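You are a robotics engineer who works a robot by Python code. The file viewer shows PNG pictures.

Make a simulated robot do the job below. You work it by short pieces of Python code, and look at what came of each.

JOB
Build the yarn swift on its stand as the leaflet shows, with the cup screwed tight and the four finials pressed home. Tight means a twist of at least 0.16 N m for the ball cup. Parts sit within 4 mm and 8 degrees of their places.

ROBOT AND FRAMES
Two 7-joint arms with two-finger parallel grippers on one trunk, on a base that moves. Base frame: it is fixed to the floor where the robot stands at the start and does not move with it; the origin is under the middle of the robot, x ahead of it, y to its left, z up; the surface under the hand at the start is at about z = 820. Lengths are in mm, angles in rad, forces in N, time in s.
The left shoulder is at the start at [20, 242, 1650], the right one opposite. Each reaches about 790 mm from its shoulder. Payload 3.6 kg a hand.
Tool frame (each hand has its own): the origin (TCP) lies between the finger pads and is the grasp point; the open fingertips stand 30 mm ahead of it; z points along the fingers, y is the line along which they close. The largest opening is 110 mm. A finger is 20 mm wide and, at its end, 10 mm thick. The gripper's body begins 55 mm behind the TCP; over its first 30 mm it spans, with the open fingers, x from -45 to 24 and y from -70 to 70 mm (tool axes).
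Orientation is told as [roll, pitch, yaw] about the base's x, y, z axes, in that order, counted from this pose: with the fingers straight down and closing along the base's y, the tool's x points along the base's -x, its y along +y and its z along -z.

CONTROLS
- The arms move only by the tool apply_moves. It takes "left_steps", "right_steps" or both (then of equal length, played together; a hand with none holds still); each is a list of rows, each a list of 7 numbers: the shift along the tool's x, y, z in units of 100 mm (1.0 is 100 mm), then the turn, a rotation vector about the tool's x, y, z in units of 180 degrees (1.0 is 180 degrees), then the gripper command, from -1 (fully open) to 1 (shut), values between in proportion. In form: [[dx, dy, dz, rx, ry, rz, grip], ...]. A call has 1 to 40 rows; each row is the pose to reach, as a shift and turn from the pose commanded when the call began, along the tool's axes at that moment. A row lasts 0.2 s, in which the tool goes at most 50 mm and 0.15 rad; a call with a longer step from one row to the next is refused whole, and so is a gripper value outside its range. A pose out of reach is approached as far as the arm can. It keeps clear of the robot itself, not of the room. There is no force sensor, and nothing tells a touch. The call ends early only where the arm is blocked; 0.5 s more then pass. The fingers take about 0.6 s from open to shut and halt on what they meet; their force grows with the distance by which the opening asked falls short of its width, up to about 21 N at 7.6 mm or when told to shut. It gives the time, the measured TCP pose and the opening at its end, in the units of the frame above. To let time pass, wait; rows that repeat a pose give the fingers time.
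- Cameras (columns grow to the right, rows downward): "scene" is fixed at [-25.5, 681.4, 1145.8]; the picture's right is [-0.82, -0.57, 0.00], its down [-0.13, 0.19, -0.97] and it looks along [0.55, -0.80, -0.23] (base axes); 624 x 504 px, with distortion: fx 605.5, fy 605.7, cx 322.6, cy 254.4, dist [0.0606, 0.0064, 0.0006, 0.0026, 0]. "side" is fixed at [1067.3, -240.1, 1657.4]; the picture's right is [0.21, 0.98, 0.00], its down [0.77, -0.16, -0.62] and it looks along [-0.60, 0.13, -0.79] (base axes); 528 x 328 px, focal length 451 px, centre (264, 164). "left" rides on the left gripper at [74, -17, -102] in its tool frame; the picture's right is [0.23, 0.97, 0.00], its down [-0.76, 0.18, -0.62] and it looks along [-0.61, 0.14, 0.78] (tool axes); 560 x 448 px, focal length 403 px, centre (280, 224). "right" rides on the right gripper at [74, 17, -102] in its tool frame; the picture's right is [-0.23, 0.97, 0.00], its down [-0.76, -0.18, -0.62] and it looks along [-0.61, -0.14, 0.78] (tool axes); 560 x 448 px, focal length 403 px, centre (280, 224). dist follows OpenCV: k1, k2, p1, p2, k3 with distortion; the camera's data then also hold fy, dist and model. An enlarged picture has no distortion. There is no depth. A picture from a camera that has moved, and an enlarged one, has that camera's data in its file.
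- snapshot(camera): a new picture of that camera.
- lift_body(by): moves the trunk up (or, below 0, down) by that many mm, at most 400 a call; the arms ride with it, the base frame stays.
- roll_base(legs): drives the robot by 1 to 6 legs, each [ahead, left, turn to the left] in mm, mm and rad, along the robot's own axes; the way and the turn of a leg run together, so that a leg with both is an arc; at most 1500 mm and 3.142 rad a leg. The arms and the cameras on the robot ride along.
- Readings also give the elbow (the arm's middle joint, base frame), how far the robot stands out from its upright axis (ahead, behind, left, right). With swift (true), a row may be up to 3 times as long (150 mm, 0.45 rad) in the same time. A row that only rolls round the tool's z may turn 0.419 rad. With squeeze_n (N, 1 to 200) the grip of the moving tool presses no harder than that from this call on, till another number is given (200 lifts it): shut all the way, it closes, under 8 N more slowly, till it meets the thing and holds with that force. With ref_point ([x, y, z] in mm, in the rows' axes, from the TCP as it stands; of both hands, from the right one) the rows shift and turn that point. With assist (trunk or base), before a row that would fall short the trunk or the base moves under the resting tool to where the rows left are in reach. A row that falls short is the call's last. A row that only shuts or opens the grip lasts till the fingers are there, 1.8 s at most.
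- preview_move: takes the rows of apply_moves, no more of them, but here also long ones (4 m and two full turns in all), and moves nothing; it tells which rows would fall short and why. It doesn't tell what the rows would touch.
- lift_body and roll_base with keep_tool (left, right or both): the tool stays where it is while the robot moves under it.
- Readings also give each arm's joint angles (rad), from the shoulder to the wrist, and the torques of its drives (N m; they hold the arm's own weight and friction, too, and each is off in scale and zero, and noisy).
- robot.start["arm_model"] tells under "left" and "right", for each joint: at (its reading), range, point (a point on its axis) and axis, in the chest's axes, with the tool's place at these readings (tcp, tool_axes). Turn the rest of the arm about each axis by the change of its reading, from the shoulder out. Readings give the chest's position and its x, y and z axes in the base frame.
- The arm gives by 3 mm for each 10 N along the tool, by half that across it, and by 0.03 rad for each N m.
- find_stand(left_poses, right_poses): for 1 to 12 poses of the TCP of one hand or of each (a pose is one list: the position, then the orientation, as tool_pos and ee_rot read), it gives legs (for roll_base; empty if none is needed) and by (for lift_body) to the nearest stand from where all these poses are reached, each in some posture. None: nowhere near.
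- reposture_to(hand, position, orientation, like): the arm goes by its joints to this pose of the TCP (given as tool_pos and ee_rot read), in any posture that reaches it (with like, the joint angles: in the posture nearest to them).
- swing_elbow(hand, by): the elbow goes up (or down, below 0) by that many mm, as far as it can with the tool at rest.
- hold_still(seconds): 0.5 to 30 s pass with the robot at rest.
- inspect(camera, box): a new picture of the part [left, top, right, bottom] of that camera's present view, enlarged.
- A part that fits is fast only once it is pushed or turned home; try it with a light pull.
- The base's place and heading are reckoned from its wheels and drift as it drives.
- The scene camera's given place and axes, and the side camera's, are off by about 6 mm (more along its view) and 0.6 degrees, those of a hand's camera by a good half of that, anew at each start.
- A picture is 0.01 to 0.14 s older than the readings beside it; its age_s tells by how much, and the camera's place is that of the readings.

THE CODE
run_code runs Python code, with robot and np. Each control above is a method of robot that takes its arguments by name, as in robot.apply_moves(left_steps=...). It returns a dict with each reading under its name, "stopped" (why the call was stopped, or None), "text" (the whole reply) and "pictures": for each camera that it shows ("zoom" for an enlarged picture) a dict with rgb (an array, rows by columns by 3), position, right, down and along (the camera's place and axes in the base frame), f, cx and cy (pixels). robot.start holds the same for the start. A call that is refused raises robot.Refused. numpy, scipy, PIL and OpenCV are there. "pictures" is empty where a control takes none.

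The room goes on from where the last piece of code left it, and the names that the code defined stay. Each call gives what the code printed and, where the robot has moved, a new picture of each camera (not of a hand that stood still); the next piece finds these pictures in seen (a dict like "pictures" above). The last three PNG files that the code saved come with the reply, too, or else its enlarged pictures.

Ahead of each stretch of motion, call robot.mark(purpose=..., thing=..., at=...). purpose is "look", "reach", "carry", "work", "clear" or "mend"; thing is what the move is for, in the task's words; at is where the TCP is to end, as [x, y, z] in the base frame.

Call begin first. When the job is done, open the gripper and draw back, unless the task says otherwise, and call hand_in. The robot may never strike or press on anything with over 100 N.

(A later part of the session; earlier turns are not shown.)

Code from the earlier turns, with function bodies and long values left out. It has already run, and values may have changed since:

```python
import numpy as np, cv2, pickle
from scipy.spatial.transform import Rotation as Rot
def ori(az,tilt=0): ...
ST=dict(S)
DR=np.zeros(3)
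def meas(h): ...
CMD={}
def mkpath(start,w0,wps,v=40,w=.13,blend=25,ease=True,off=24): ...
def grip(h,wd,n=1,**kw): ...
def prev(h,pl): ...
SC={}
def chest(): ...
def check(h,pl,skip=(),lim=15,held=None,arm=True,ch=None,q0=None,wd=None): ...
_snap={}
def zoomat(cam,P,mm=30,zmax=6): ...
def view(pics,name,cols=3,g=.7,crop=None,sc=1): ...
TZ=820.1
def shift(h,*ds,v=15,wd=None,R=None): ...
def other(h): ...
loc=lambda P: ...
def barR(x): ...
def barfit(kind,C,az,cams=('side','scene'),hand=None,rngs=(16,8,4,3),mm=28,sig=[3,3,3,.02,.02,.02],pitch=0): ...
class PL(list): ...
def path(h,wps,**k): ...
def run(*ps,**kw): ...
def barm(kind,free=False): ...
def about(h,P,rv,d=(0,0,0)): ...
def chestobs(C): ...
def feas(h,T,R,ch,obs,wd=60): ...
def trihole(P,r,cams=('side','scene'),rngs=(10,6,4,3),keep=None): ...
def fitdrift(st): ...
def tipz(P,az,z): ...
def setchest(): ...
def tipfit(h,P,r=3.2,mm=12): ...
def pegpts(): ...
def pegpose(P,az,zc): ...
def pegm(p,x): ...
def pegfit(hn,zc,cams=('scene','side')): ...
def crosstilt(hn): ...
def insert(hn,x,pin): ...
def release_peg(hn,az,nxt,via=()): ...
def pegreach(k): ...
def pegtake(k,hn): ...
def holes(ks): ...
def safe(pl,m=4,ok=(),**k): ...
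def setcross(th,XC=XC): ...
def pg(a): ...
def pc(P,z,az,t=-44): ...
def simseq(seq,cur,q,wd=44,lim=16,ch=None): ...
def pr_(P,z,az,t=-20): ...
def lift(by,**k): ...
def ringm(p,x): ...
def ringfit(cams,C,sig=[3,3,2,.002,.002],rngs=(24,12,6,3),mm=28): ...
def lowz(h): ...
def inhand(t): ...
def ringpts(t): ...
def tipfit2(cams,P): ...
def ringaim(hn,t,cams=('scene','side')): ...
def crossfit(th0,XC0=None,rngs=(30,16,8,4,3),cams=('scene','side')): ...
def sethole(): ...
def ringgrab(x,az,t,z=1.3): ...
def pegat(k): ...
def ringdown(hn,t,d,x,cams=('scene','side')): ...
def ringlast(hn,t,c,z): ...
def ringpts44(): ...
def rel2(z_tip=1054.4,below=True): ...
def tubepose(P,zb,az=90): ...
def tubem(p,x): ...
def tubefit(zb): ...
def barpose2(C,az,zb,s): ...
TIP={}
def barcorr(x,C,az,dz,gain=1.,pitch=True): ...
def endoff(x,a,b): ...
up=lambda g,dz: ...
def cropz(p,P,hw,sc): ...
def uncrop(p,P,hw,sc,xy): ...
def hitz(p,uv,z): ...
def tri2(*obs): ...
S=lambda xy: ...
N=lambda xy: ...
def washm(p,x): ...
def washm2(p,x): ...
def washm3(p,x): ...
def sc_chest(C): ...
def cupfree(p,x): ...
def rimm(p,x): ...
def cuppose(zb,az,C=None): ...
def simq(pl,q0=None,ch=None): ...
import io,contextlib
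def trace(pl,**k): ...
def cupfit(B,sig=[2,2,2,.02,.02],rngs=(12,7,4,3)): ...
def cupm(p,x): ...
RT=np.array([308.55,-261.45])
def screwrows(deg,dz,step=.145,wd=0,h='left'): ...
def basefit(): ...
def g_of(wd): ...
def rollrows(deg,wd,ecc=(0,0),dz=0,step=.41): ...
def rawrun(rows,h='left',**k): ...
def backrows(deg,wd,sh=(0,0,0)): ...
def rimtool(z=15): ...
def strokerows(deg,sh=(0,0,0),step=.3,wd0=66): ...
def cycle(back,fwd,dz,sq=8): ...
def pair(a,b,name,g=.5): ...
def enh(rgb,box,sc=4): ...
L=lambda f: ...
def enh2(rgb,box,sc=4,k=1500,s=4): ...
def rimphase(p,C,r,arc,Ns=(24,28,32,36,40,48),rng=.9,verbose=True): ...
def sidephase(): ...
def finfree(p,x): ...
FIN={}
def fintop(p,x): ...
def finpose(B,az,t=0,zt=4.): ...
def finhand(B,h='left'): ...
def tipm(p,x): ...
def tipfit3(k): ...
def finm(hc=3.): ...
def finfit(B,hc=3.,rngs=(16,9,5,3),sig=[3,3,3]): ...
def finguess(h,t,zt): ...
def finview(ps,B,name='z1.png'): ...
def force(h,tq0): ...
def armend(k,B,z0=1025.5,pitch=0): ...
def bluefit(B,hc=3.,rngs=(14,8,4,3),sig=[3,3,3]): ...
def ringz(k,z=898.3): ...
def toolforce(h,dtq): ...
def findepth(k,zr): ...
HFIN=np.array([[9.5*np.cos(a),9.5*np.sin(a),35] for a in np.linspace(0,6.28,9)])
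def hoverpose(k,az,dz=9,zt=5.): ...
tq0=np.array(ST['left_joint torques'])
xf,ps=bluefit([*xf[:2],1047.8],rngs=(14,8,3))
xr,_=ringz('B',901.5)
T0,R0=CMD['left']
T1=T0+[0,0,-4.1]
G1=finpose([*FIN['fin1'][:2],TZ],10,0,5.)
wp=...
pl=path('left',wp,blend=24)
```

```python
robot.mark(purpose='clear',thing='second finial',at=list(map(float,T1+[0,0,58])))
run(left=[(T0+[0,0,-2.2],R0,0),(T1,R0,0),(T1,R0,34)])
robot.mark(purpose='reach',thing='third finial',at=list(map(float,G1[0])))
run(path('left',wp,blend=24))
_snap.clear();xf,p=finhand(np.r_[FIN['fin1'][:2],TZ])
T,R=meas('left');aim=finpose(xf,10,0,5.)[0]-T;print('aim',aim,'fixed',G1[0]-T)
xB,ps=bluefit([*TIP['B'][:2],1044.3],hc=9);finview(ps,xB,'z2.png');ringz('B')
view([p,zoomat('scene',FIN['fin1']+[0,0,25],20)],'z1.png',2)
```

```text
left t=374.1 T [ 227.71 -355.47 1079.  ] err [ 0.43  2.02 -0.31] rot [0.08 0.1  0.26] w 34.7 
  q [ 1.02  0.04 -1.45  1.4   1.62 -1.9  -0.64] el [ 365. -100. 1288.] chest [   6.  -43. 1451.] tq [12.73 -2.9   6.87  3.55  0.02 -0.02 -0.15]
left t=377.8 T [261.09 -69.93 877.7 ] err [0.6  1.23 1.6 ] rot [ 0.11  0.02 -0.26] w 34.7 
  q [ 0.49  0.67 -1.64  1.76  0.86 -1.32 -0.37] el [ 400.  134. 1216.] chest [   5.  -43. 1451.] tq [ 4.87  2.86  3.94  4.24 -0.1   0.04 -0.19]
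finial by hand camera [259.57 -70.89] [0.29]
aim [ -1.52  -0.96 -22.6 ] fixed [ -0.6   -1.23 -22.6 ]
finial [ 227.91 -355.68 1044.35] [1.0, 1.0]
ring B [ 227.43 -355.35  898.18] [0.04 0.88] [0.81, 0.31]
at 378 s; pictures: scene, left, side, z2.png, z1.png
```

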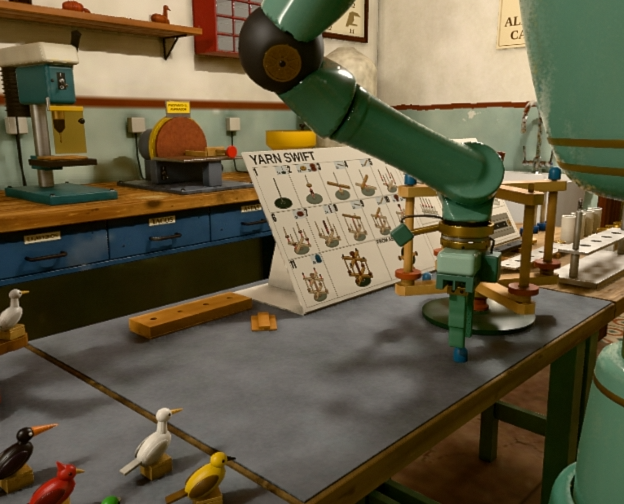

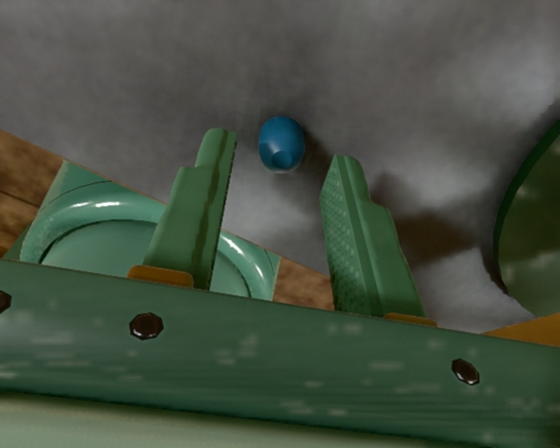

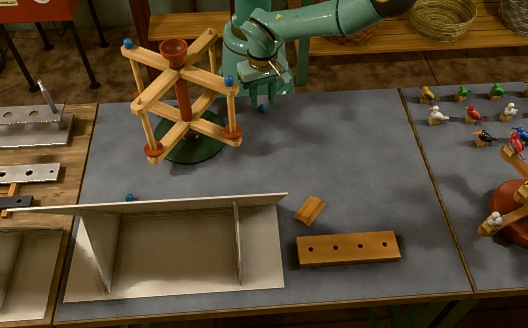

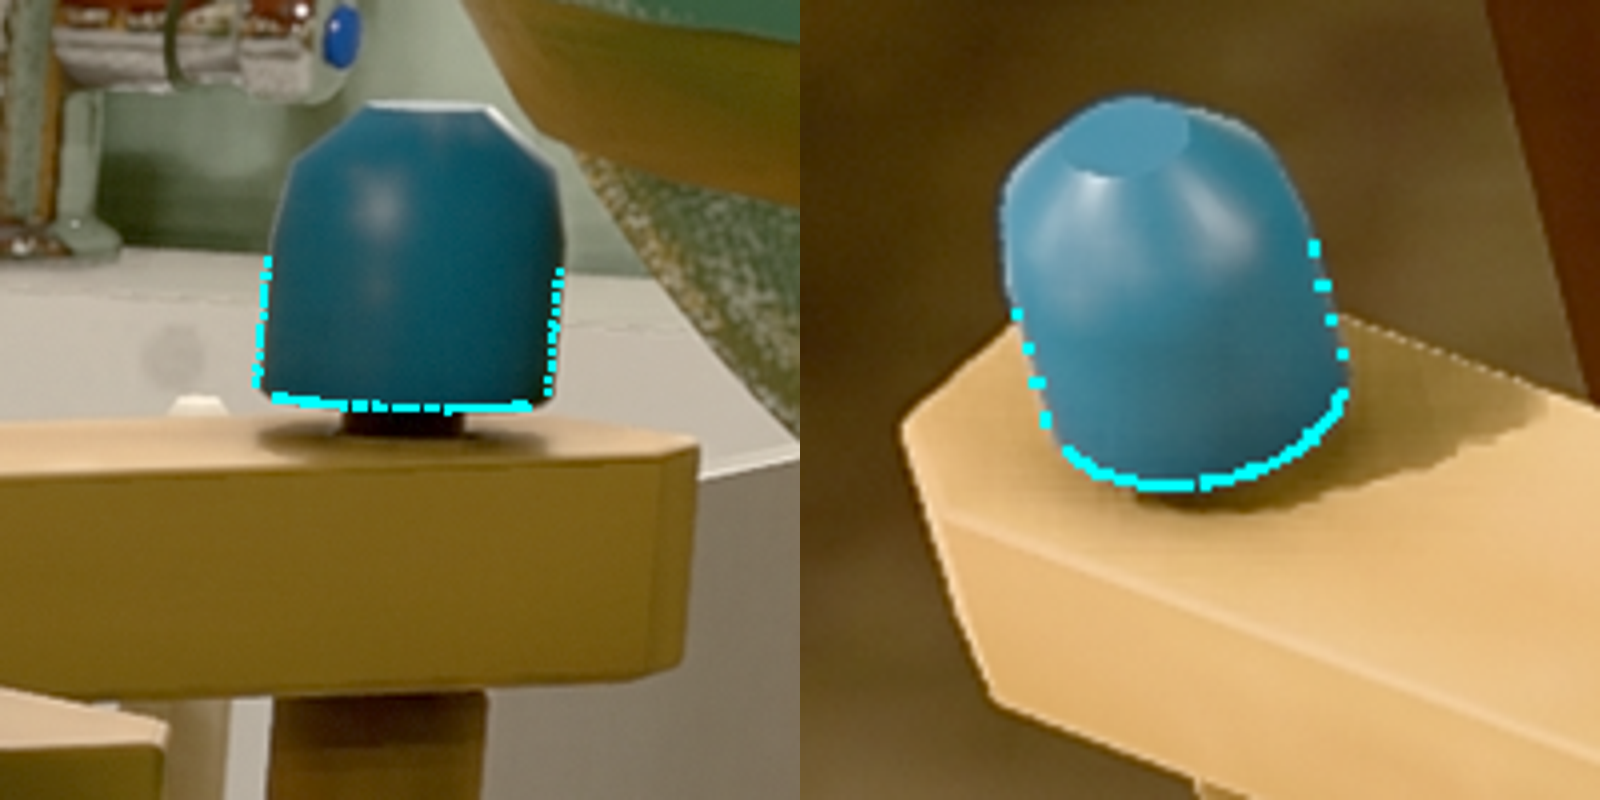

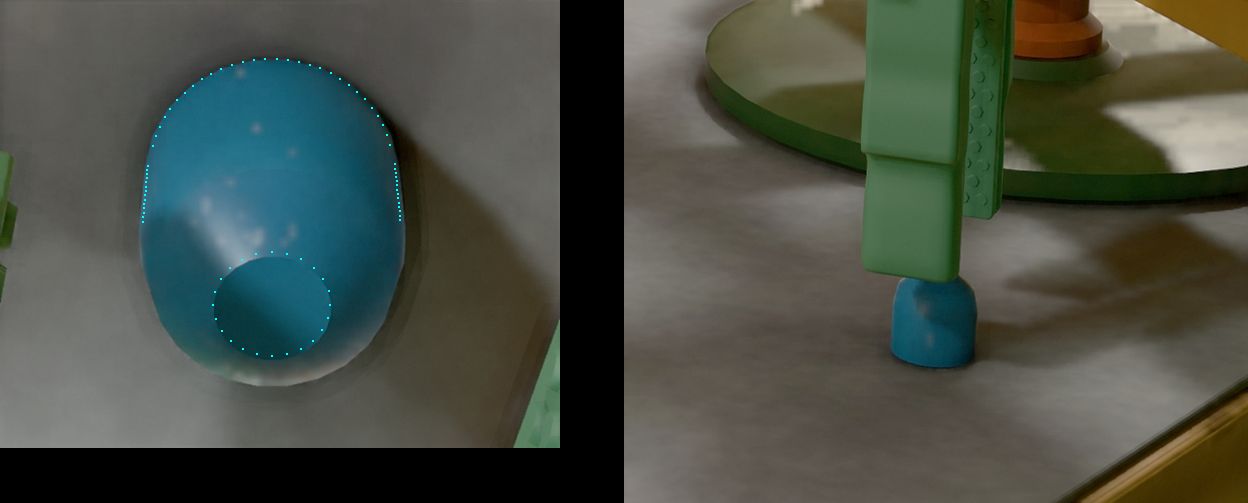

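```python
T0,R0=CMD['left'];dl=np.array([-.8,-1.1,-21.4]);Tg=T0+dl
HA_=hoverpose('A',-15,10)
wp=[(Tg+[0,0,110],R0),(np.array([290,-85,1090.]),ori(0)),(np.array([240,-155,1118.]),ori(-12)),up(HA_,14),HA_]
pl=mkpath((Tg,R0),0,wp,blend=20);check('left',pl,held=HFIN,wd=18,skip=('table','fin1'),lim=40)
run(shift('left',dl*[1,1,.45],dl,v=14,wd=32))
grip('left',0)
assert 15<ST['left_grip_width']<20
SC.pop('fin1')
pl=path('left',wp,blend=20);safe(pl,m=6,held=HFIN,wd=18,skip=('table',),lim=40);t=prev('left',pl);print(t);assert 'every row' in t
robot.mark(purpose='carry',thing='third finial',at=list(map(float,HA_[0]+[0,0,-20])))
run(pl)
xf,ps=bluefit(finguess('left',0,5),rngs=(20,12,6,3));finview(ps,xf)
TIP['A']=tipfit3('A')[0].copy();TIP['A']=tipfit3('A')[0].copy();print('off',xf-TIP['A'])
```

```text
left 11 rows; held-pg1 11@10; fing-pg1 16@10; held-D2 22@10; fore-chest 25@10; fing-D2 27@10; body-chest 28@10; upper-chest 36@9; body-D2 37@2; body-rg1 39@0
  qmin [ 0.48  0.45 -1.63  1.75  0.85 -2.07 -0.37] qmax [ 0.99  0.87 -1.52  2.39  1.69 -1.32 -0.15]
left t=378.8 T [260.62 -71.44 855.2 ] err [0.93 0.82 0.5 ] rot [ 0.11  0.02 -0.26] w 32.2 
  q [ 0.47  0.63 -1.64  1.66  0.82 -1.25 -0.41] el [ 391.  130. 1207.] chest [   5.  -43. 1451.] tq [ 5.15  2.18  3.66  4.4  -0.04 -0.01 -0.15]
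left t=379.4 T [258.88 -69.47 855.3 ] err [-0.81  2.78  0.6 ] rot [ 0.11  0.02 -0.26] w 17.8 
  q [ 0.47  0.63 -1.64  1.67  0.83 -1.25 -0.41] el [ 393.  130. 1209.] chest [   5.  -43. 1451.] tq [ 5.77  2.48  3.92  4.32 -0.01 -0.03 -0.17]
left 11 rows; held-pg1 11@10; fing-pg1 16@10; held-D2 22@10; fore-chest 25@10; fing-D2 27@10; body-chest 28@10; body-rg1 33@0; upper-chest 36@9; body-D2 37@2
  qmin [ 0.48  0.45 -1.63  1.75  0.85 -2.07 -0.37] qmax [ 0.99  0.87 -1.52  2.39  1.69 -1.32 -0.15]
every row is in reach
left t=382.2 T [ 213.9  -178.51 1099.1 ] err [-0.87  0.76 -0.5 ] rot [-0.03 -0.11  0.21] w 17.8 
  q [ 0.97  0.45 -1.59  2.19  1.63 -2.04 -0.18] el [ 441.    4. 1283.] chest [   5.  -44. 1451.] tq [ 9.23  0.02  6.39  3.76  0.06 -0.07 -0.17]
finial [ 214.23 -178.83 1065.51] [1.0, 0.84]
tip A [ 213.81 -178.98 1054.49] [0.95, 0.95]
tip A [ 213.8  -178.99 1054.47] [0.95, 0.92]
off [ 0.43  0.17 11.04]
at 382 s; pictures: scene, left, side, z1.png
```

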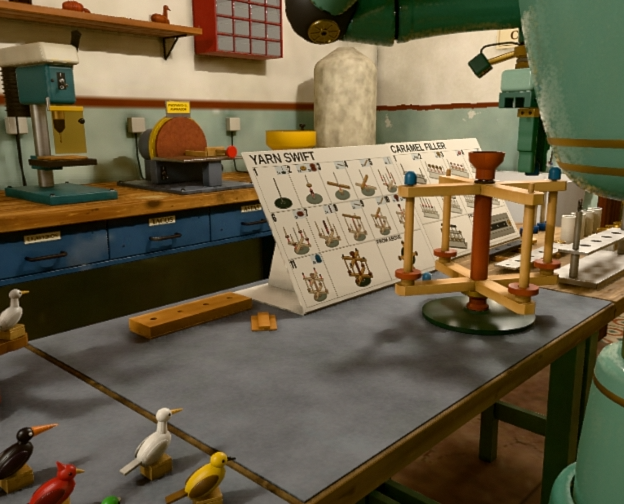

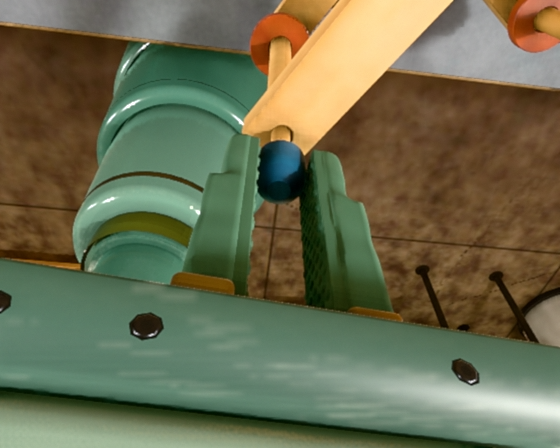

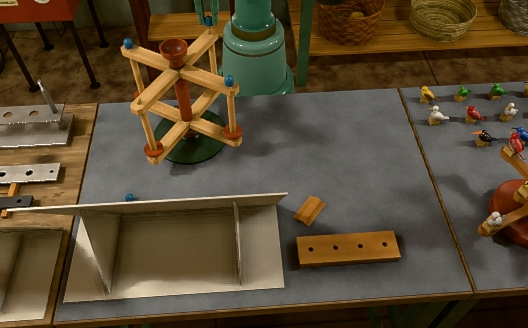

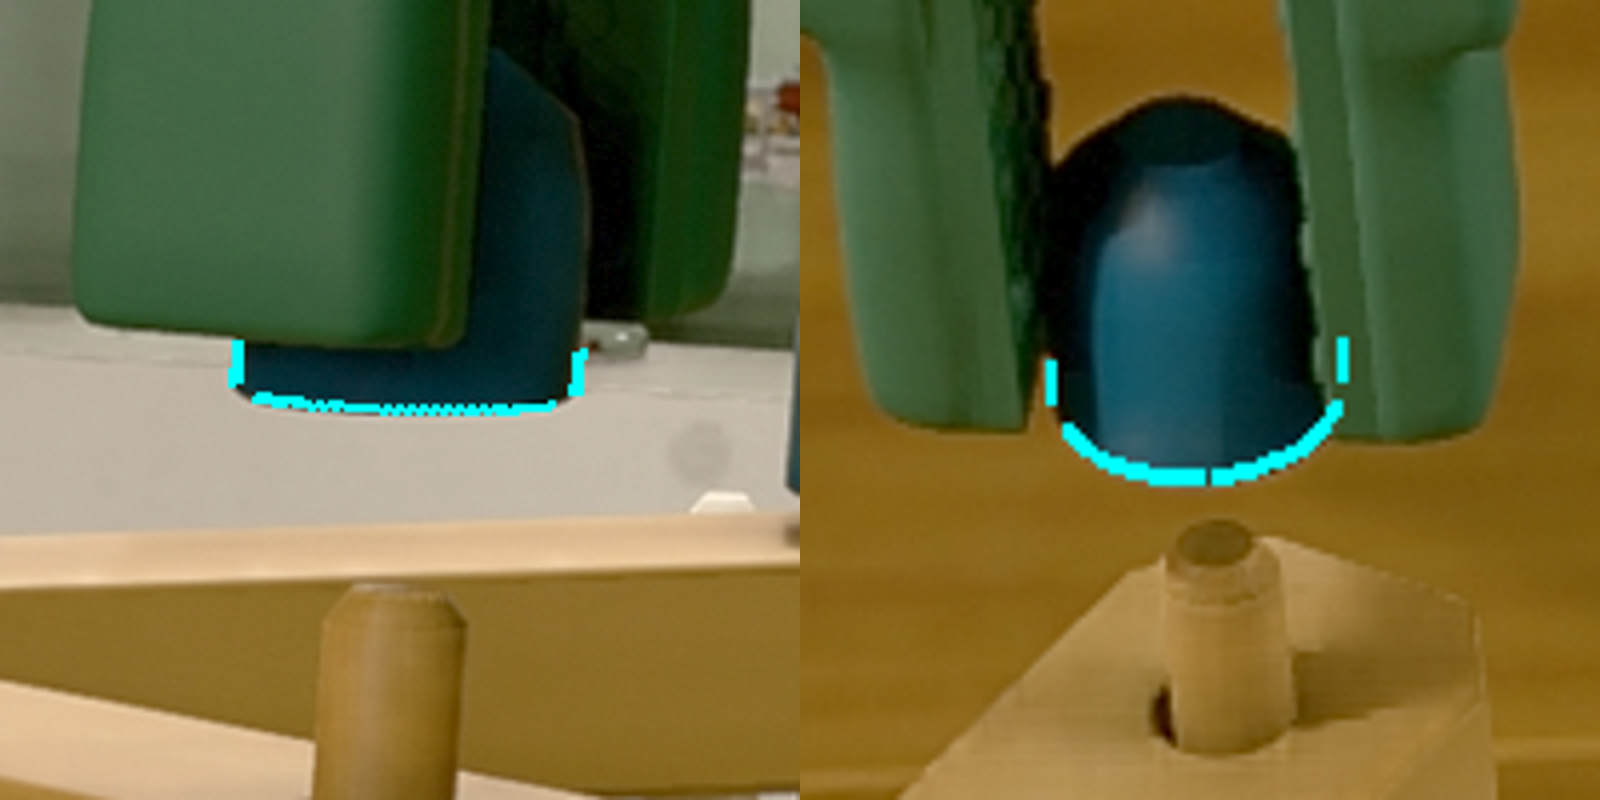

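```python
run(shift('left',[-.3,-.1,-7],[-.3,-.1,-15.5],v=6))
tq0=np.array(ST['left_joint torques'])
xf,ps=bluefit(TIP['A']+[0,0,-4.5],rngs=(14,8,3));finview(ps,xf);print('off',xf-TIP['A']);xr,_=ringz('A');print('depth',156.1-xf[2]+xr[2])
```

```text
left t=383.3 T [ 214.52 -179.5  1084.2 ] err [ 0.05 -0.13  0.1 ] rot [-0.03 -0.11  0.21] w 17.8 
  q [ 0.93  0.45 -1.59  2.16  1.58 -2.01 -0.22] el [ 435.    7. 1271.] chest [   5.  -44. 1451.] tq [ 8.77  0.26  6.33  4.05 -0.13 -0.02 -0.17]
finial [ 215.04 -178.97 1049.79] [1.0, 0.84]
off [ 1.24  0.02 -4.68]
ring A [ 215.11 -182.54  897.49] [0.25 0.64] [0.74, 0.2]
depth 3.7989721062590434
at 383 s; pictures: scene, left, side, z1.png
```

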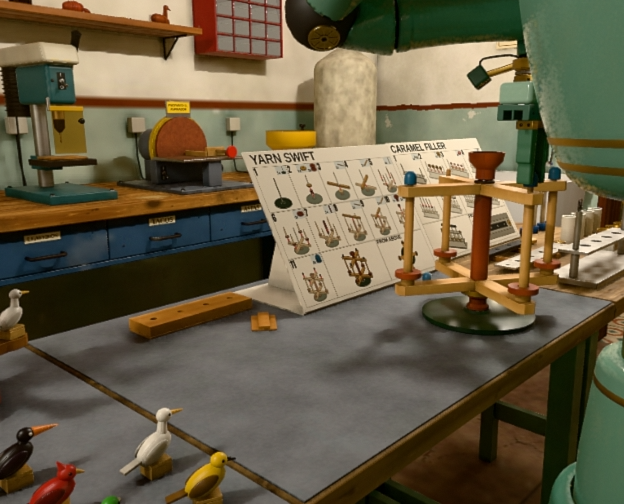

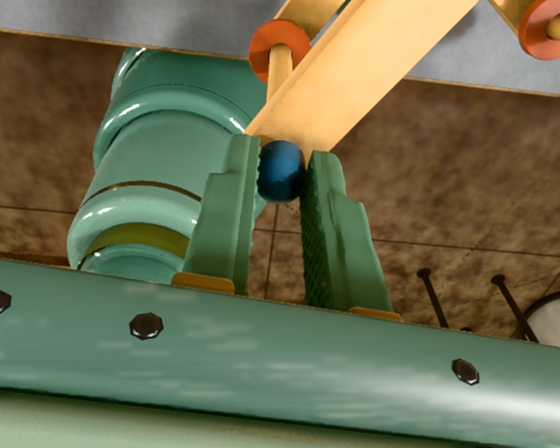

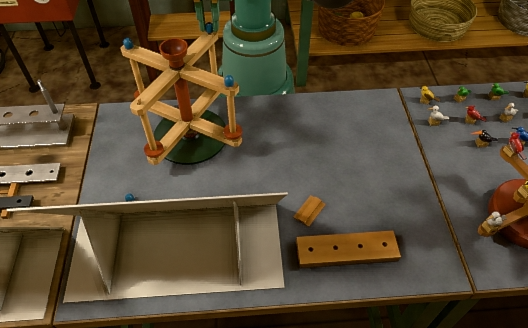

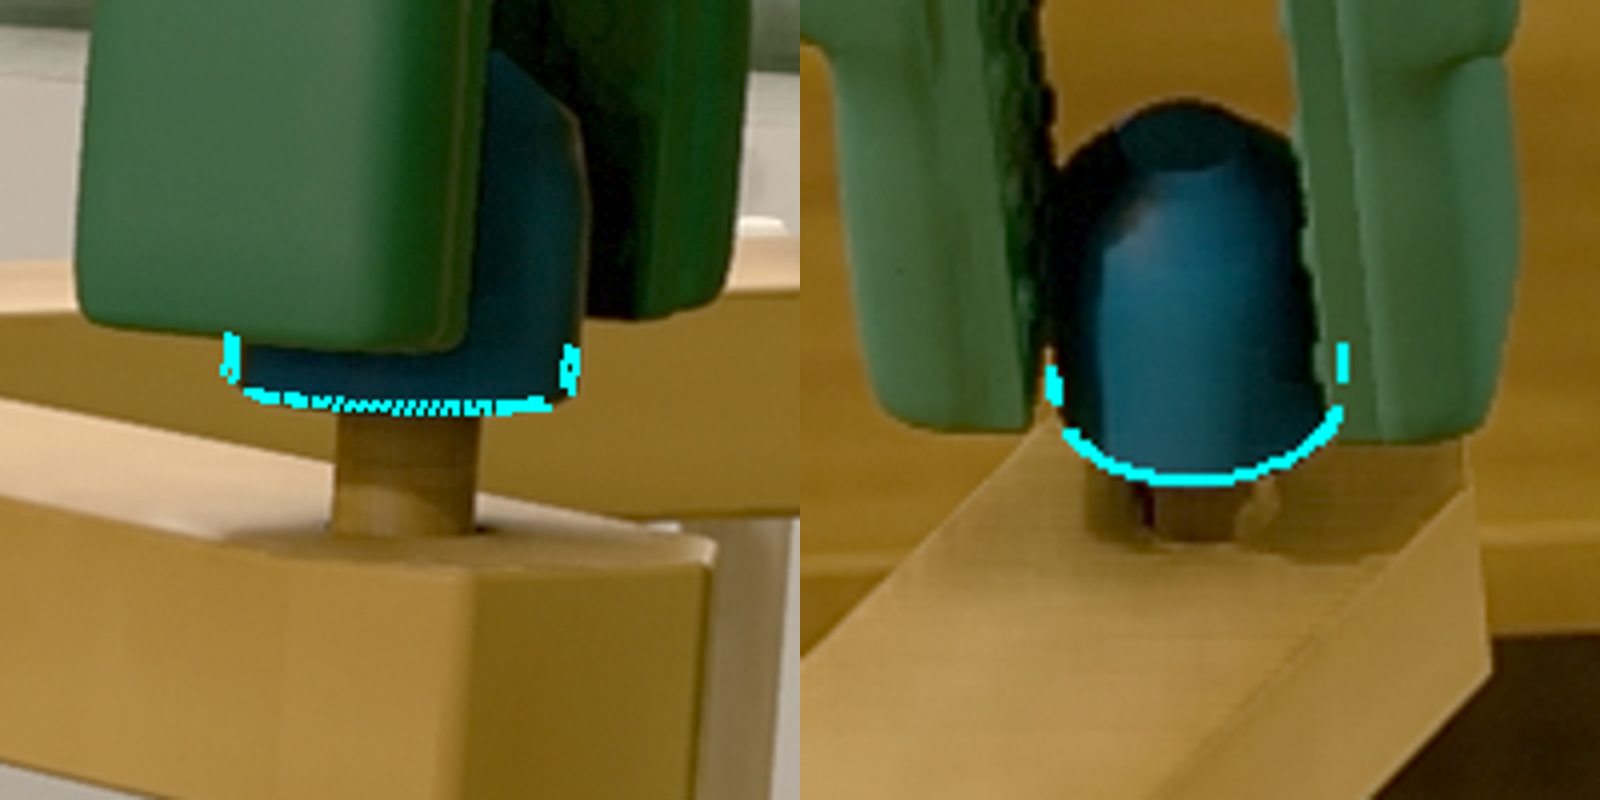

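```python
robot.mark(purpose='work',thing='third finial',at=list(map(float,CMD['left'][0]+[0,0,-12])))
run(shift('left',[-.6,0,-17],v=3.5))
print('force',toolforce('left',force('left',tq0)))
def ringz(k,z=898.3,xy=None):
    xy=TIP[k][:2] if xy is None else xy
    with contextlib.redirect_stdout(io.StringIO()): x,q,pp=ringfit(('scene',) if k in 'A' else ('scene','side'),[*xy,z],sig=[1,1,3,.01,.01] if k in 'A' else [3,3,3,.02,.02],rngs=(18,8,4,3))
    print('ring',k,x[:3],np.degrees(x[3:]),q);return x,pp
xf,ps=bluefit([*xf[:2],1038],rngs=(14,8,3));finview(ps,xf);xr,pp=ringz('A',892);print('depth',156.1-xf[2]+xr[2])
view(pp+[zoomat('scene',[*RT,1040],40)],'z2.png',2)
```

```text
left t=384.8 T [ 213.41 -179.22 1070.  ] err [-0.46  0.15  2.9 ] rot [-0.25 -0.05  0.21] w 17.7 
  q [ 0.9   0.45 -1.6   2.13  1.52 -1.98 -0.26] el [ 429.   11. 1266.] chest [   5.  -43. 1451.] tq [ 6.    0.13  3.44  2.11  0.02  0.1  -0.25]
force [ 2.64  1.8  12.85]
finial [ 214.48 -178.57 1038.1 ] [0.82, 0.84]
ring A [ 214.22 -178.81  892.04] [0.01 0.18] [0.73]
depth 10.040172405087333
at 385 s; pictures: scene, left, side, z1.png, z2.png
```

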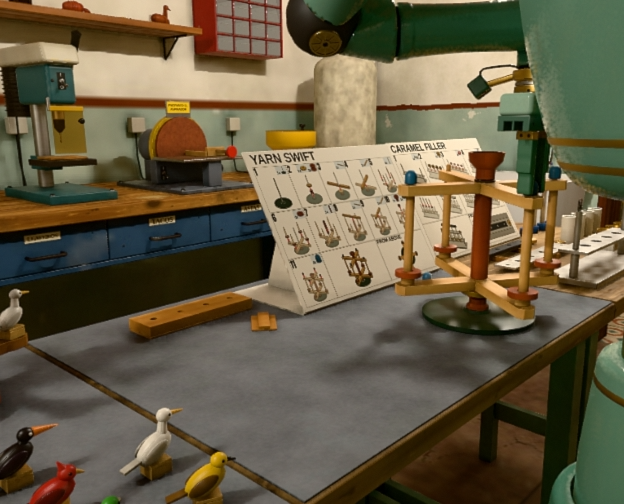

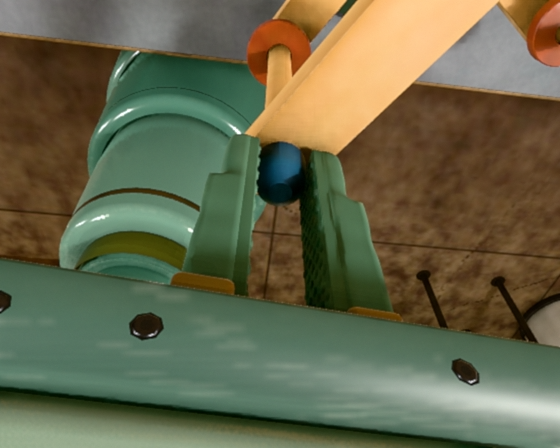

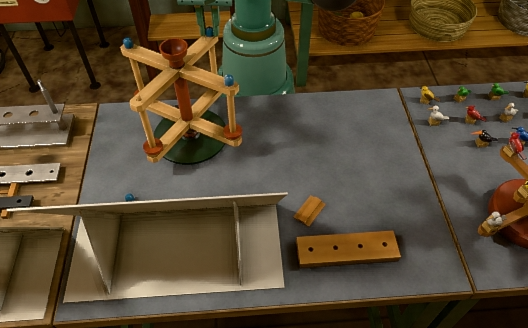

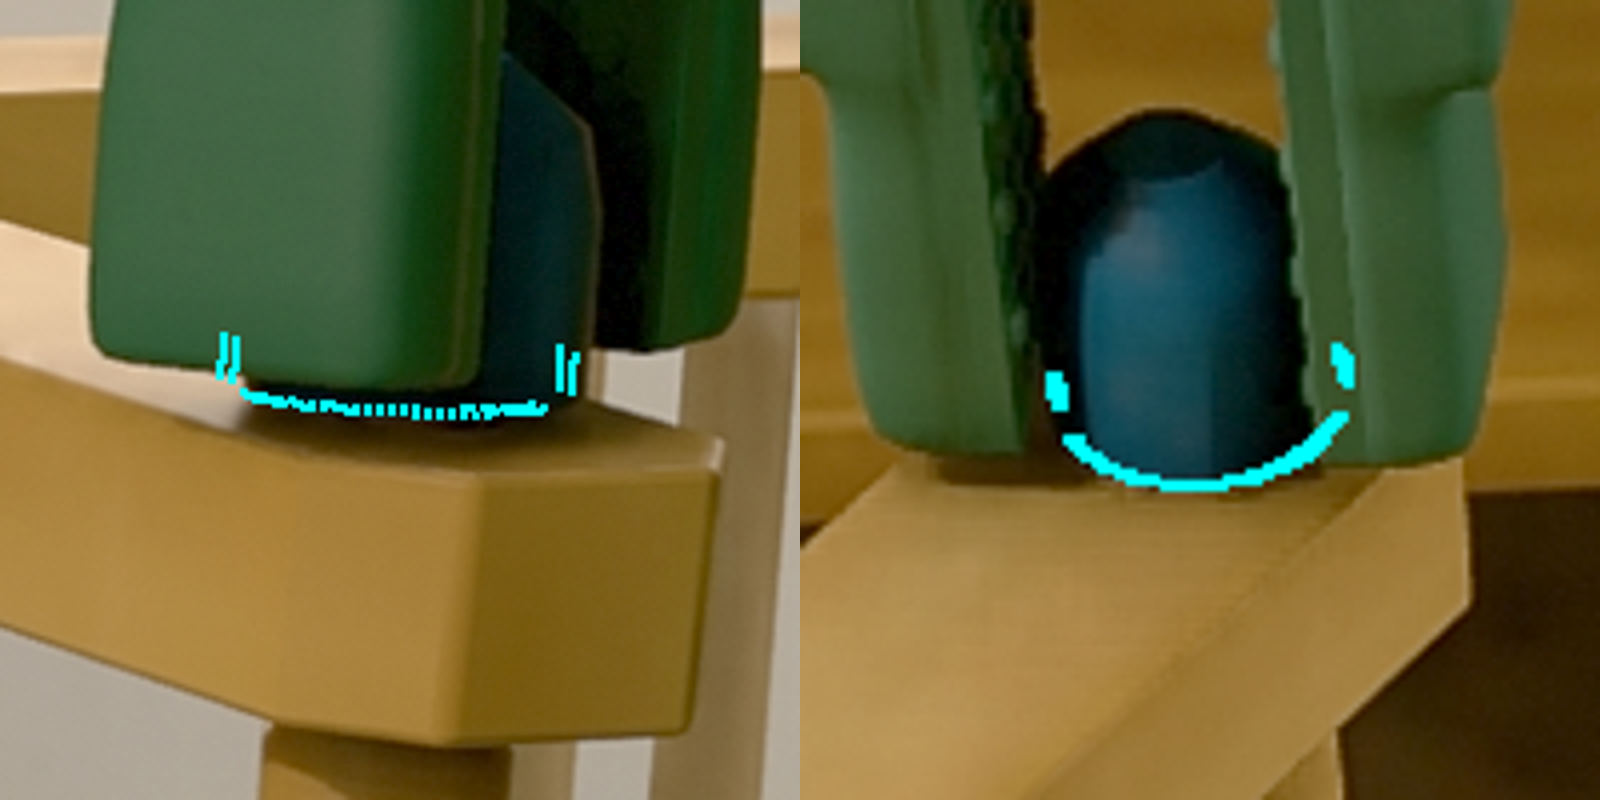

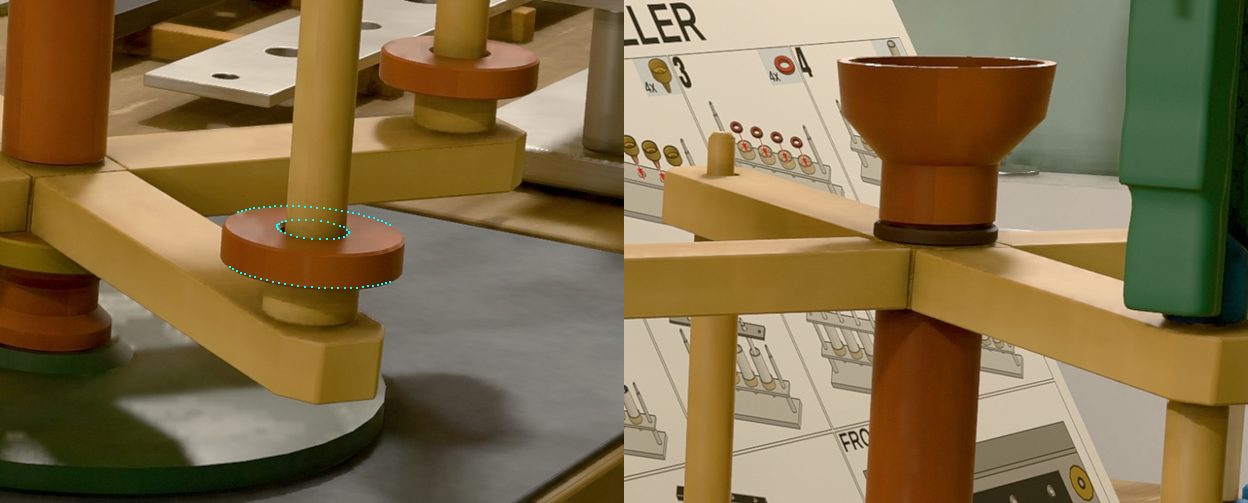

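```python
run(shift('left',[0,0,13.5],v=5))
xf,ps=bluefit([*xf[:2],1047.8],rngs=(14,8,3),hc=1.8);finview(ps,xf);xr,_=ringz('A',901.5,xr[:2]);print('depth',156.1-xf[2]+xr[2])
```

```text
left t=385.9 T [ 214.39 -178.3  1081.7 ] err [0.52 1.07 1.1 ] rot [0.13 0.03 0.21] w 17.6 
  q [ 0.93  0.45 -1.6   2.15  1.56 -2.   -0.23] el [ 434.   11. 1274.] chest [   5.  -44. 1451.] tq [ 9.17 -0.25  6.07  3.96  0.03 -0.03 -0.22]
finial [ 215.32 -177.99 1048.46] [0.98, 0.97]
ring A [ 215.74 -178.34  902.31] [-0.08  0.23] [0.76]
depth 9.95557448507509
at 386 s; pictures: scene, left, side, z1.png
```

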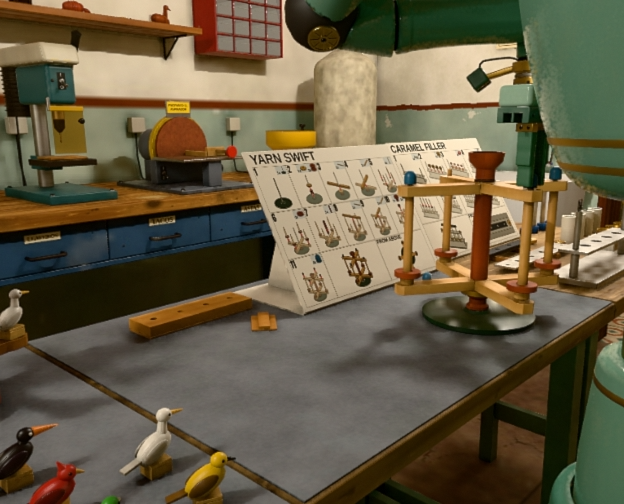

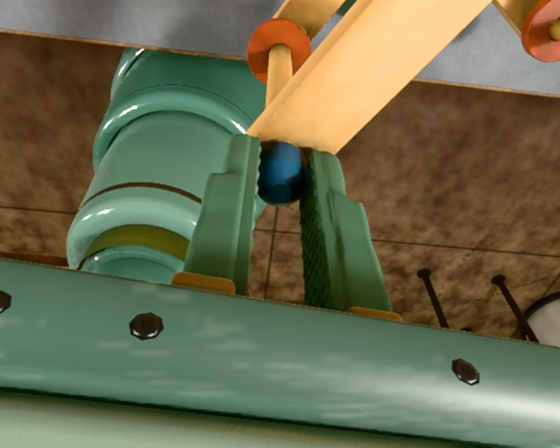

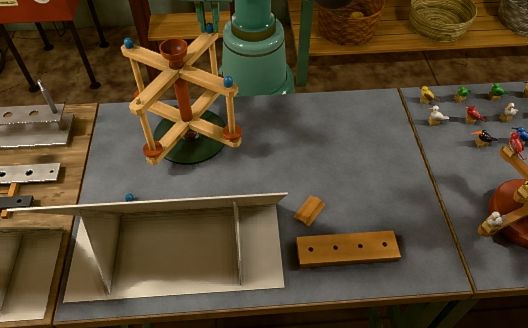

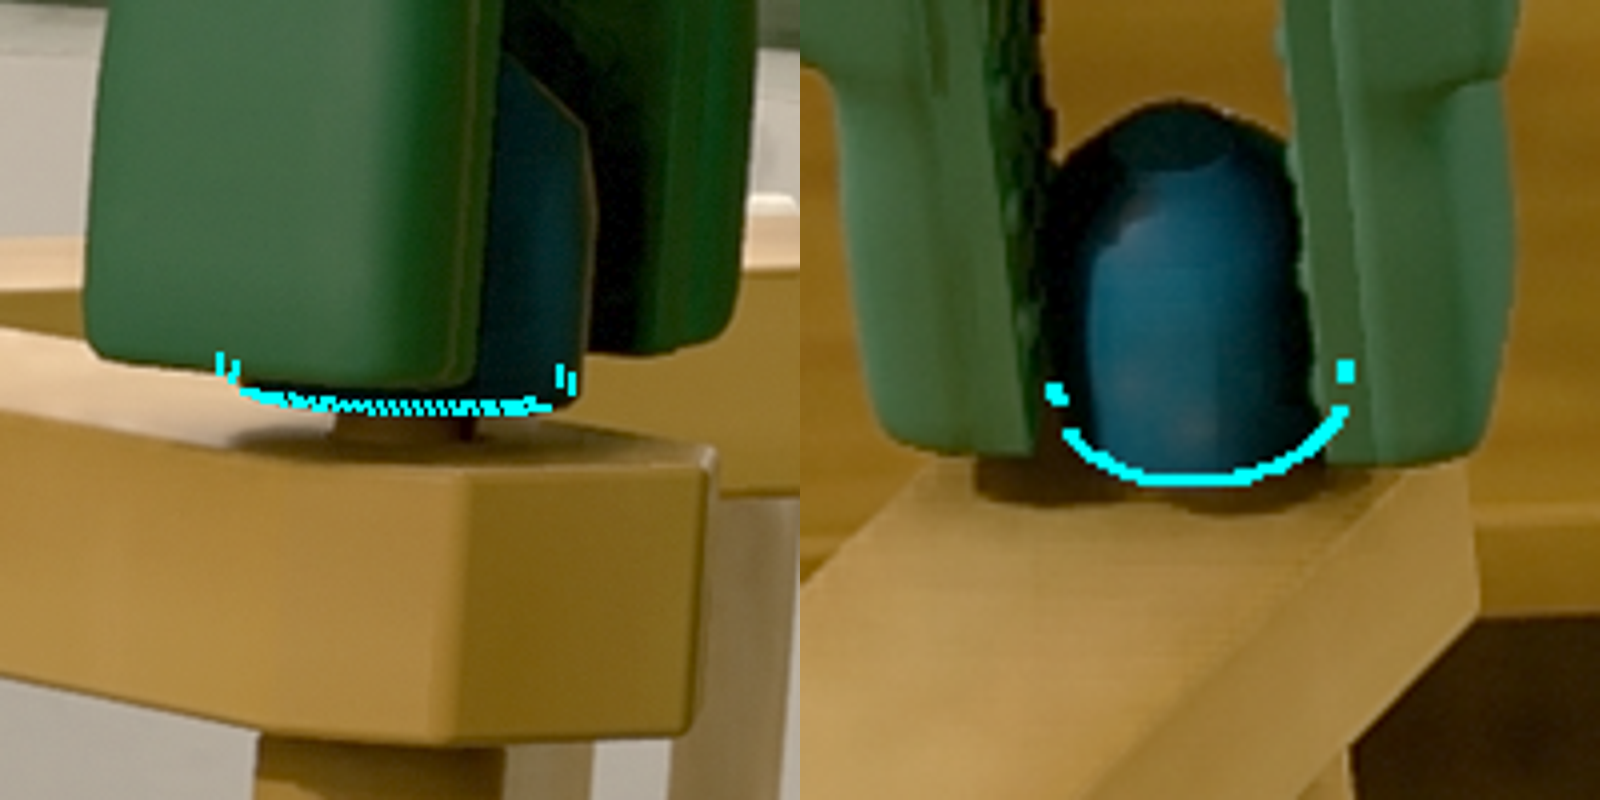

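```python
print(DR,ST['robot x, y, heading'],ST['stands out'],ST['right_joint angles'],CMD['right'][0],meas('right')[0]);
import re
src=open('geo.py').read()+open('mot.py').read()
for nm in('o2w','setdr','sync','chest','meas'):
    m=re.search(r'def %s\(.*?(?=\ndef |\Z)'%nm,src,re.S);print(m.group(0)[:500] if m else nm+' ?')
SC['fA']=('cyl',TIP['A'],9.5,1044,1064.6)
O_=np.array([-1.8,-37.7,0]);TURN=52
Q_=Rot.from_euler('z',TURN,degrees=True).as_matrix();turn=lambda P:O_+Q_@(np.array(P,float)-O_);unturn=lambda P:O_+Q_.T@(np.array(P,float)-O_)
C_,H_=chest();F2=np.r_[FIN['fin2'][:2],TZ]
for az in(-45,45,135,180,-90,0):
  for dz in(-60,):
    print('==== az',az,dz)
    G2=finpose(F2,az,0,5.);top=up(G2,1150-G2[0][2])
    pre=(unturn(top[0]),Q_.T@top[1]);setchest()
    q=check('right',mkpath(CMD['right'],34,[pre]),lim=40,wd=34)
    ch=(turn(C_)+[0,0,dz],Q_@H_);sc_chest(ch[0])
    st=up(top,dz);q=check('right',mkpath(st,34,[G2]),q0=q,ch=ch,lim=45,wd=34,skip=('table','fin2'))
    HC_=hoverpose('C',az,10);q=check('right',mkpath(G2,0,[up(G2,265),up(HC_,20),HC_]),q0=q,ch=ch,lim=30,wd=18,skip=('table','fin2'),held=HFIN)
setchest()
```

```text
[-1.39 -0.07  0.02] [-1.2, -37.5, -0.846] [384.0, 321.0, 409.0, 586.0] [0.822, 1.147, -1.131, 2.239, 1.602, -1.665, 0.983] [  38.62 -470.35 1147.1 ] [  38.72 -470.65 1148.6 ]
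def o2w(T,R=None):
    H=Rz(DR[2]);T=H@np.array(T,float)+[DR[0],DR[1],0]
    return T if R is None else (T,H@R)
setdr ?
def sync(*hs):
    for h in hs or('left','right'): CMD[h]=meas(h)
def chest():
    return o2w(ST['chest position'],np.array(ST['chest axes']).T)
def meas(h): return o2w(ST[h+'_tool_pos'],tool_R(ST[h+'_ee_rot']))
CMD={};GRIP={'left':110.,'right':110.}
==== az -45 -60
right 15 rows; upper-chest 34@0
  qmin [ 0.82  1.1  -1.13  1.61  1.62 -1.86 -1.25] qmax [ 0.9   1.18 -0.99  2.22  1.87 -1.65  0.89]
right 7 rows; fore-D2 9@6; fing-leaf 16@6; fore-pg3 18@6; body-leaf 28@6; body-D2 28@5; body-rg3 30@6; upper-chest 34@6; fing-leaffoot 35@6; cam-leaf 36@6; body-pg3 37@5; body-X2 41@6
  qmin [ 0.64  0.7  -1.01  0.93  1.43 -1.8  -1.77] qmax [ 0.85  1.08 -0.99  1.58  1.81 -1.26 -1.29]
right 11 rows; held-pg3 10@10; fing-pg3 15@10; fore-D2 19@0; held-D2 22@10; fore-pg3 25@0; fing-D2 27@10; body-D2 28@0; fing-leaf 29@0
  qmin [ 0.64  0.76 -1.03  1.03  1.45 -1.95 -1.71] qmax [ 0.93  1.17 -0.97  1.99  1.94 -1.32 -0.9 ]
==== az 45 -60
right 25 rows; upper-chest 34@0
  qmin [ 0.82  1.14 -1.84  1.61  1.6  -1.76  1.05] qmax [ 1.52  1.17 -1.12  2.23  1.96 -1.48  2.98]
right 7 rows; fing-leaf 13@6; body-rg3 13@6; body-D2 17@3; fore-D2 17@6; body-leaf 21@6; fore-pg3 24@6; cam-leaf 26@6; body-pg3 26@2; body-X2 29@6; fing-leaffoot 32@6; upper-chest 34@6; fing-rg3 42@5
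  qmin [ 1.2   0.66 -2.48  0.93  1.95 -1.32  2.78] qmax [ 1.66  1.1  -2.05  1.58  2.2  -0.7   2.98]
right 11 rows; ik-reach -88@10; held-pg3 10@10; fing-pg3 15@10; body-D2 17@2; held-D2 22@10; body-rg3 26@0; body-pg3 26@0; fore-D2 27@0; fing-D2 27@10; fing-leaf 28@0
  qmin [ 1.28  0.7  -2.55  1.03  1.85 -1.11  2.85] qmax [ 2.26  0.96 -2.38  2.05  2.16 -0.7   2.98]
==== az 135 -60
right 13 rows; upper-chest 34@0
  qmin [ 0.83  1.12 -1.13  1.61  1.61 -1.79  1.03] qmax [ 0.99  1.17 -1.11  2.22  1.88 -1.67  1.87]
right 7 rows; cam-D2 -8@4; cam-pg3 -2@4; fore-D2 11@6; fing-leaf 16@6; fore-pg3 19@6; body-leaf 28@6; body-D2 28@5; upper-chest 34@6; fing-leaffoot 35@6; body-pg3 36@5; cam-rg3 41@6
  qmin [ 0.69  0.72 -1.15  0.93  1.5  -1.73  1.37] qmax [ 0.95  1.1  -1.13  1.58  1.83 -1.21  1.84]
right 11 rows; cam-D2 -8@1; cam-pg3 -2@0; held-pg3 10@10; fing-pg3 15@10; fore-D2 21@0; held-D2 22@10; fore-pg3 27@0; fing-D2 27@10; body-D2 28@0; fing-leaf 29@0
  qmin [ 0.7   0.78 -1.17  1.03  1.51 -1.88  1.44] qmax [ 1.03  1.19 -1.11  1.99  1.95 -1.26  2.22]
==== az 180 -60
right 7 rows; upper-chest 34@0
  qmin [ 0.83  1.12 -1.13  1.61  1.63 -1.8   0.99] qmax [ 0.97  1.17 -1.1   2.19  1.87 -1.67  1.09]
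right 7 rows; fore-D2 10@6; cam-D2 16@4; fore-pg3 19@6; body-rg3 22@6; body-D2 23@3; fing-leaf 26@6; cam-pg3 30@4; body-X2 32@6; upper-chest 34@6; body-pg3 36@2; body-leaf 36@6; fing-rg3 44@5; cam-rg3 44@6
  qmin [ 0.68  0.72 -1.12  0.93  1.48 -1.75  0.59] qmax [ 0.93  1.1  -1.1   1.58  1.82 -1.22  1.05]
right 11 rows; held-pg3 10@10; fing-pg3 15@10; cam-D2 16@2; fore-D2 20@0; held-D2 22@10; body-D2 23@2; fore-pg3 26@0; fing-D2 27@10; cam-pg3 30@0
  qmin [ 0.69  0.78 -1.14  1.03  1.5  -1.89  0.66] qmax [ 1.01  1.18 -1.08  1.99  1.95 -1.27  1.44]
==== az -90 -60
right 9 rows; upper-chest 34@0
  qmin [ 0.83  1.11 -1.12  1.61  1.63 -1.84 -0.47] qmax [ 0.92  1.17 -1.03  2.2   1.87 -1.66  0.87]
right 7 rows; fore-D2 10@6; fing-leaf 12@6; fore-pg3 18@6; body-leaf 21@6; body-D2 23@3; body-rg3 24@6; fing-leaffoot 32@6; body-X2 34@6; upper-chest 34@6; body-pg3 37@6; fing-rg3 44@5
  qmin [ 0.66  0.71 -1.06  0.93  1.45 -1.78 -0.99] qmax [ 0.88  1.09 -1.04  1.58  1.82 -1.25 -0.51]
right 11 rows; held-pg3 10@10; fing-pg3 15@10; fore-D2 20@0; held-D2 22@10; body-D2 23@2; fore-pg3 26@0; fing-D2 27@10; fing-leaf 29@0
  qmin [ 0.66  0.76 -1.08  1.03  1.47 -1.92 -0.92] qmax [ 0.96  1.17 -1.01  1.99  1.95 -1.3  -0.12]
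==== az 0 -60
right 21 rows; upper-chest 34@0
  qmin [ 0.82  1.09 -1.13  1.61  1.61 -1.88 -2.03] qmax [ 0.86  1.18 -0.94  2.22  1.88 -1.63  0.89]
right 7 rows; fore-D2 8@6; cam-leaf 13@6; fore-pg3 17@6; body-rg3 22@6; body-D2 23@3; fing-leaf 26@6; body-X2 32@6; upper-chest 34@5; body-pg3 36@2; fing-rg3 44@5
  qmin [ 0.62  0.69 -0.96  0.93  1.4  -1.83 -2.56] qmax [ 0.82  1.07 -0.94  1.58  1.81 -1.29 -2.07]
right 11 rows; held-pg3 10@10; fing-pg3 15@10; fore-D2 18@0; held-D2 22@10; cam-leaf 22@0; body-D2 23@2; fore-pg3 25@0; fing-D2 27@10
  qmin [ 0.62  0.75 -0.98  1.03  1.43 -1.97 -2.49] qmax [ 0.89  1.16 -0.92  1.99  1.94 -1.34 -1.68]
at 386 s; pictures: none, as the robot has not moved
```

```python
for az,t,dz in((-70,-10,-70),(-85,-10,-70),(-100,-12,-60)):
    print('==== az',az,t,dz)
    G2=finpose(F2,az,t,4.6);top=up(G2,1150-G2[0][2])
    pre=(unturn(top[0]),Q_.T@top[1]);setchest()
    q=check('right',mkpath(CMD['right'],34,[pre]),lim=40,wd=34)
    ch=(turn(C_)+[0,0,dz],Q_@H_);sc_chest(ch[0])
    st=up(top,dz);q=check('right',mkpath(st,30,[G2]),q0=q,ch=ch,lim=45,wd=30,skip=('table','fin2'))
    HC_=finpose(TIP['C']+[0,0,10],-25,t,4.6);q=check('right',mkpath(G2,0,[up(G2,250),up(HC_,20),HC_]),q0=q,ch=ch,lim=30,wd=18,skip=('table','fin2'),held=HFIN)
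setchest();print(pre[0],top[0])
```

```text
==== az -70 -10 -70
right 11 rows; upper-chest 34@1
  qmin [ 0.82  1.1  -1.12  1.49  1.62 -1.83 -0.97] qmax [ 0.9   1.21 -0.98  2.21  2.03 -1.58  0.86]
right 7 rows; body-leaf 11@6; fing-leaf 13@6; fing-leaffoot 33@6; upper-chest 34@5; fore-D2 34@6; body-rg3 40@6; body-D2 44@3; fore-pg3 44@6
  qmin [ 0.68  0.68 -0.97  0.77  1.68 -1.78 -1.56] qmax [ 0.86  1.08 -0.96  1.46  1.99 -1.33 -1.01]
right 14 rows; held-pg3 8@13; fing-pg3 14@13; held-D2 20@13; body-leaf 21@0; fing-D2 25@13; fing-leaf 27@0
  qmin [ 0.68  0.75 -0.98  0.9   1.7  -2.08 -1.47] qmax [ 0.93  1.13 -0.95  1.85  2.17 -1.38 -0.93]
==== az -85 -10 -70
right 9 rows; upper-chest 34@1
  qmin [ 0.82  1.13 -1.12  1.53  1.62 -1.75 -0.74] qmax [ 0.89  1.22 -0.98  2.2   2.   -1.57  0.85]
right 7 rows; fing-leaf 13@6; body-leaf 14@6; fing-leaffoot 33@6; upper-chest 34@5; fore-D2 36@6; body-rg3 39@6; body-D2 43@3
  qmin [ 0.65  0.72 -0.99  0.84  1.68 -1.69 -1.3 ] qmax [ 0.85  1.11 -0.98  1.5   1.96 -1.26 -0.78]
right 16 rows; held-pg3 8@15; fing-pg3 14@15; held-D2 20@15; body-leaf 24@0; fing-D2 25@15; fing-leaf 28@0
  qmin [ 0.65  0.79 -0.99  0.96  1.69 -2.08 -1.28] qmax [ 0.92  1.15 -0.96  1.85  2.17 -1.31 -0.71]
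==== az -100 -12 -60
right 7 rows; upper-chest 34@1
  qmin [ 0.81  1.17 -1.11  1.57  1.62 -1.64 -0.53] qmax [ 0.86  1.23 -0.98  2.19  1.98 -1.53  0.83]
right 7 rows; fing-leaf 15@6; body-leaf 21@6; body-D2 30@3; body-rg3 32@6; upper-chest 34@5; fing-leaffoot 34@6; fore-D2 40@6; body-X2 40@6; body-pg3 45@2
  qmin [ 0.63  0.73 -1.    0.83  1.7  -1.58 -1.12] qmax [ 0.82  1.15 -0.98  1.53  1.94 -1.16 -0.57]
right 18 rows; held-pg3 8@17; fing-pg3 14@17; held-D2 20@17; fing-D2 25@17; fing-leaf 29@0; body-D2 30@3
  qmin [ 0.63  0.8  -1.    0.95  1.71 -2.07 -1.31] qmax [ 0.91  1.18 -0.96  1.81  2.17 -1.2  -0.53]
[ -13.15 -641.52 1150.  ] [ 467.03 -418.39 1150.  ]
at 386 s; pictures: none, as the robot has not moved
```

```python
m=re.search(r'def run\(.*?(?=\ndef |\Z)',src,re.S);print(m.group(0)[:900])
AZ2,T2=-100,-12
G2=finpose(F2,AZ2,T2,4.8);top=up(G2,1150-G2[0][2]);pre=(unturn(top[0]),Q_.T@top[1])
T0,R0=CMD['left'];T1=T0+[0,0,-4.1]
wl=[(T1+[0,0,52],R0,34),(np.array([350,-70,1150.]),ori(-15),34)]
check('left',mkpath((T1,R0),34,wl,blend=22),skip=('table',),lim=35,wd=34)
robot.mark(purpose='clear',thing='third finial',at=[350.,-70.,1150.])
run(left=[(T0+[0,0,-2.2],R0,0),(T1,R0,0),(T1,R0,34)])
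plL=path('left',wl,blend=22);plR=path('right',[(*pre,30)])
print(prev('left',plL),prev('right',plR),len(plL),len(plR))
n=max(len(plL),len(plR))
run(left=list(plL)+[plL[-1]]*(n-len(plL)),right=list(plR)+[plR[-1]]*(n-len(plR)))
xA,ps=bluefit([*xf[:2],1044.3],hc=9);finview(ps,xA,'z2.png');ringz('A',898.2,xr[:2])
```

```text
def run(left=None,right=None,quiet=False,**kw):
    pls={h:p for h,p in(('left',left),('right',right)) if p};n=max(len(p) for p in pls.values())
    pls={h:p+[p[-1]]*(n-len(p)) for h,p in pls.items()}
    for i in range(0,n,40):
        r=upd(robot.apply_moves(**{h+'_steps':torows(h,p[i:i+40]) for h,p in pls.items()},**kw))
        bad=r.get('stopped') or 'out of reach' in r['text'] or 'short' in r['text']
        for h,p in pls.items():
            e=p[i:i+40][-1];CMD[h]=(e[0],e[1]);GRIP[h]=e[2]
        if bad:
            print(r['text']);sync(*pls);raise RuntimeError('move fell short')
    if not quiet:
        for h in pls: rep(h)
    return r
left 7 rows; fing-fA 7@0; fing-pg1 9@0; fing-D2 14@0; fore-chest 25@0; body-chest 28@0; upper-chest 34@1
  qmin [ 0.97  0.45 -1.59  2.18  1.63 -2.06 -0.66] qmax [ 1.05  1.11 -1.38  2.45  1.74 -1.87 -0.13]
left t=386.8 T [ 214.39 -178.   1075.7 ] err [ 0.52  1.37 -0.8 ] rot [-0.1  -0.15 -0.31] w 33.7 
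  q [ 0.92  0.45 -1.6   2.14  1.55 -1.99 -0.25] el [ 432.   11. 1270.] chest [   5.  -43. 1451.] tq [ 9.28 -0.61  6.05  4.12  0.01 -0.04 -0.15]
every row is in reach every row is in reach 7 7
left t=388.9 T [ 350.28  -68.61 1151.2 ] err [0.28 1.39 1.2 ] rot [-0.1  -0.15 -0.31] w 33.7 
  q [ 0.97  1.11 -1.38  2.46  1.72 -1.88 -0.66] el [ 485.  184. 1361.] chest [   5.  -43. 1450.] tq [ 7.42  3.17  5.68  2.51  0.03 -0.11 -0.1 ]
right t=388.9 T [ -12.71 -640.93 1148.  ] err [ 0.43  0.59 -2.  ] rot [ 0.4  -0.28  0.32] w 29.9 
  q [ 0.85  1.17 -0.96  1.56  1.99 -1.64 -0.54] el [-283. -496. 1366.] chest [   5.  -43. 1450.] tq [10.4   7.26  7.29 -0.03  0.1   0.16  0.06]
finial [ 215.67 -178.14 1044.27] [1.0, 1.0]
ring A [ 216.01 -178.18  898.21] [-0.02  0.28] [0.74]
at 389 s; pictures: scene, right, left, side, z2.png
```

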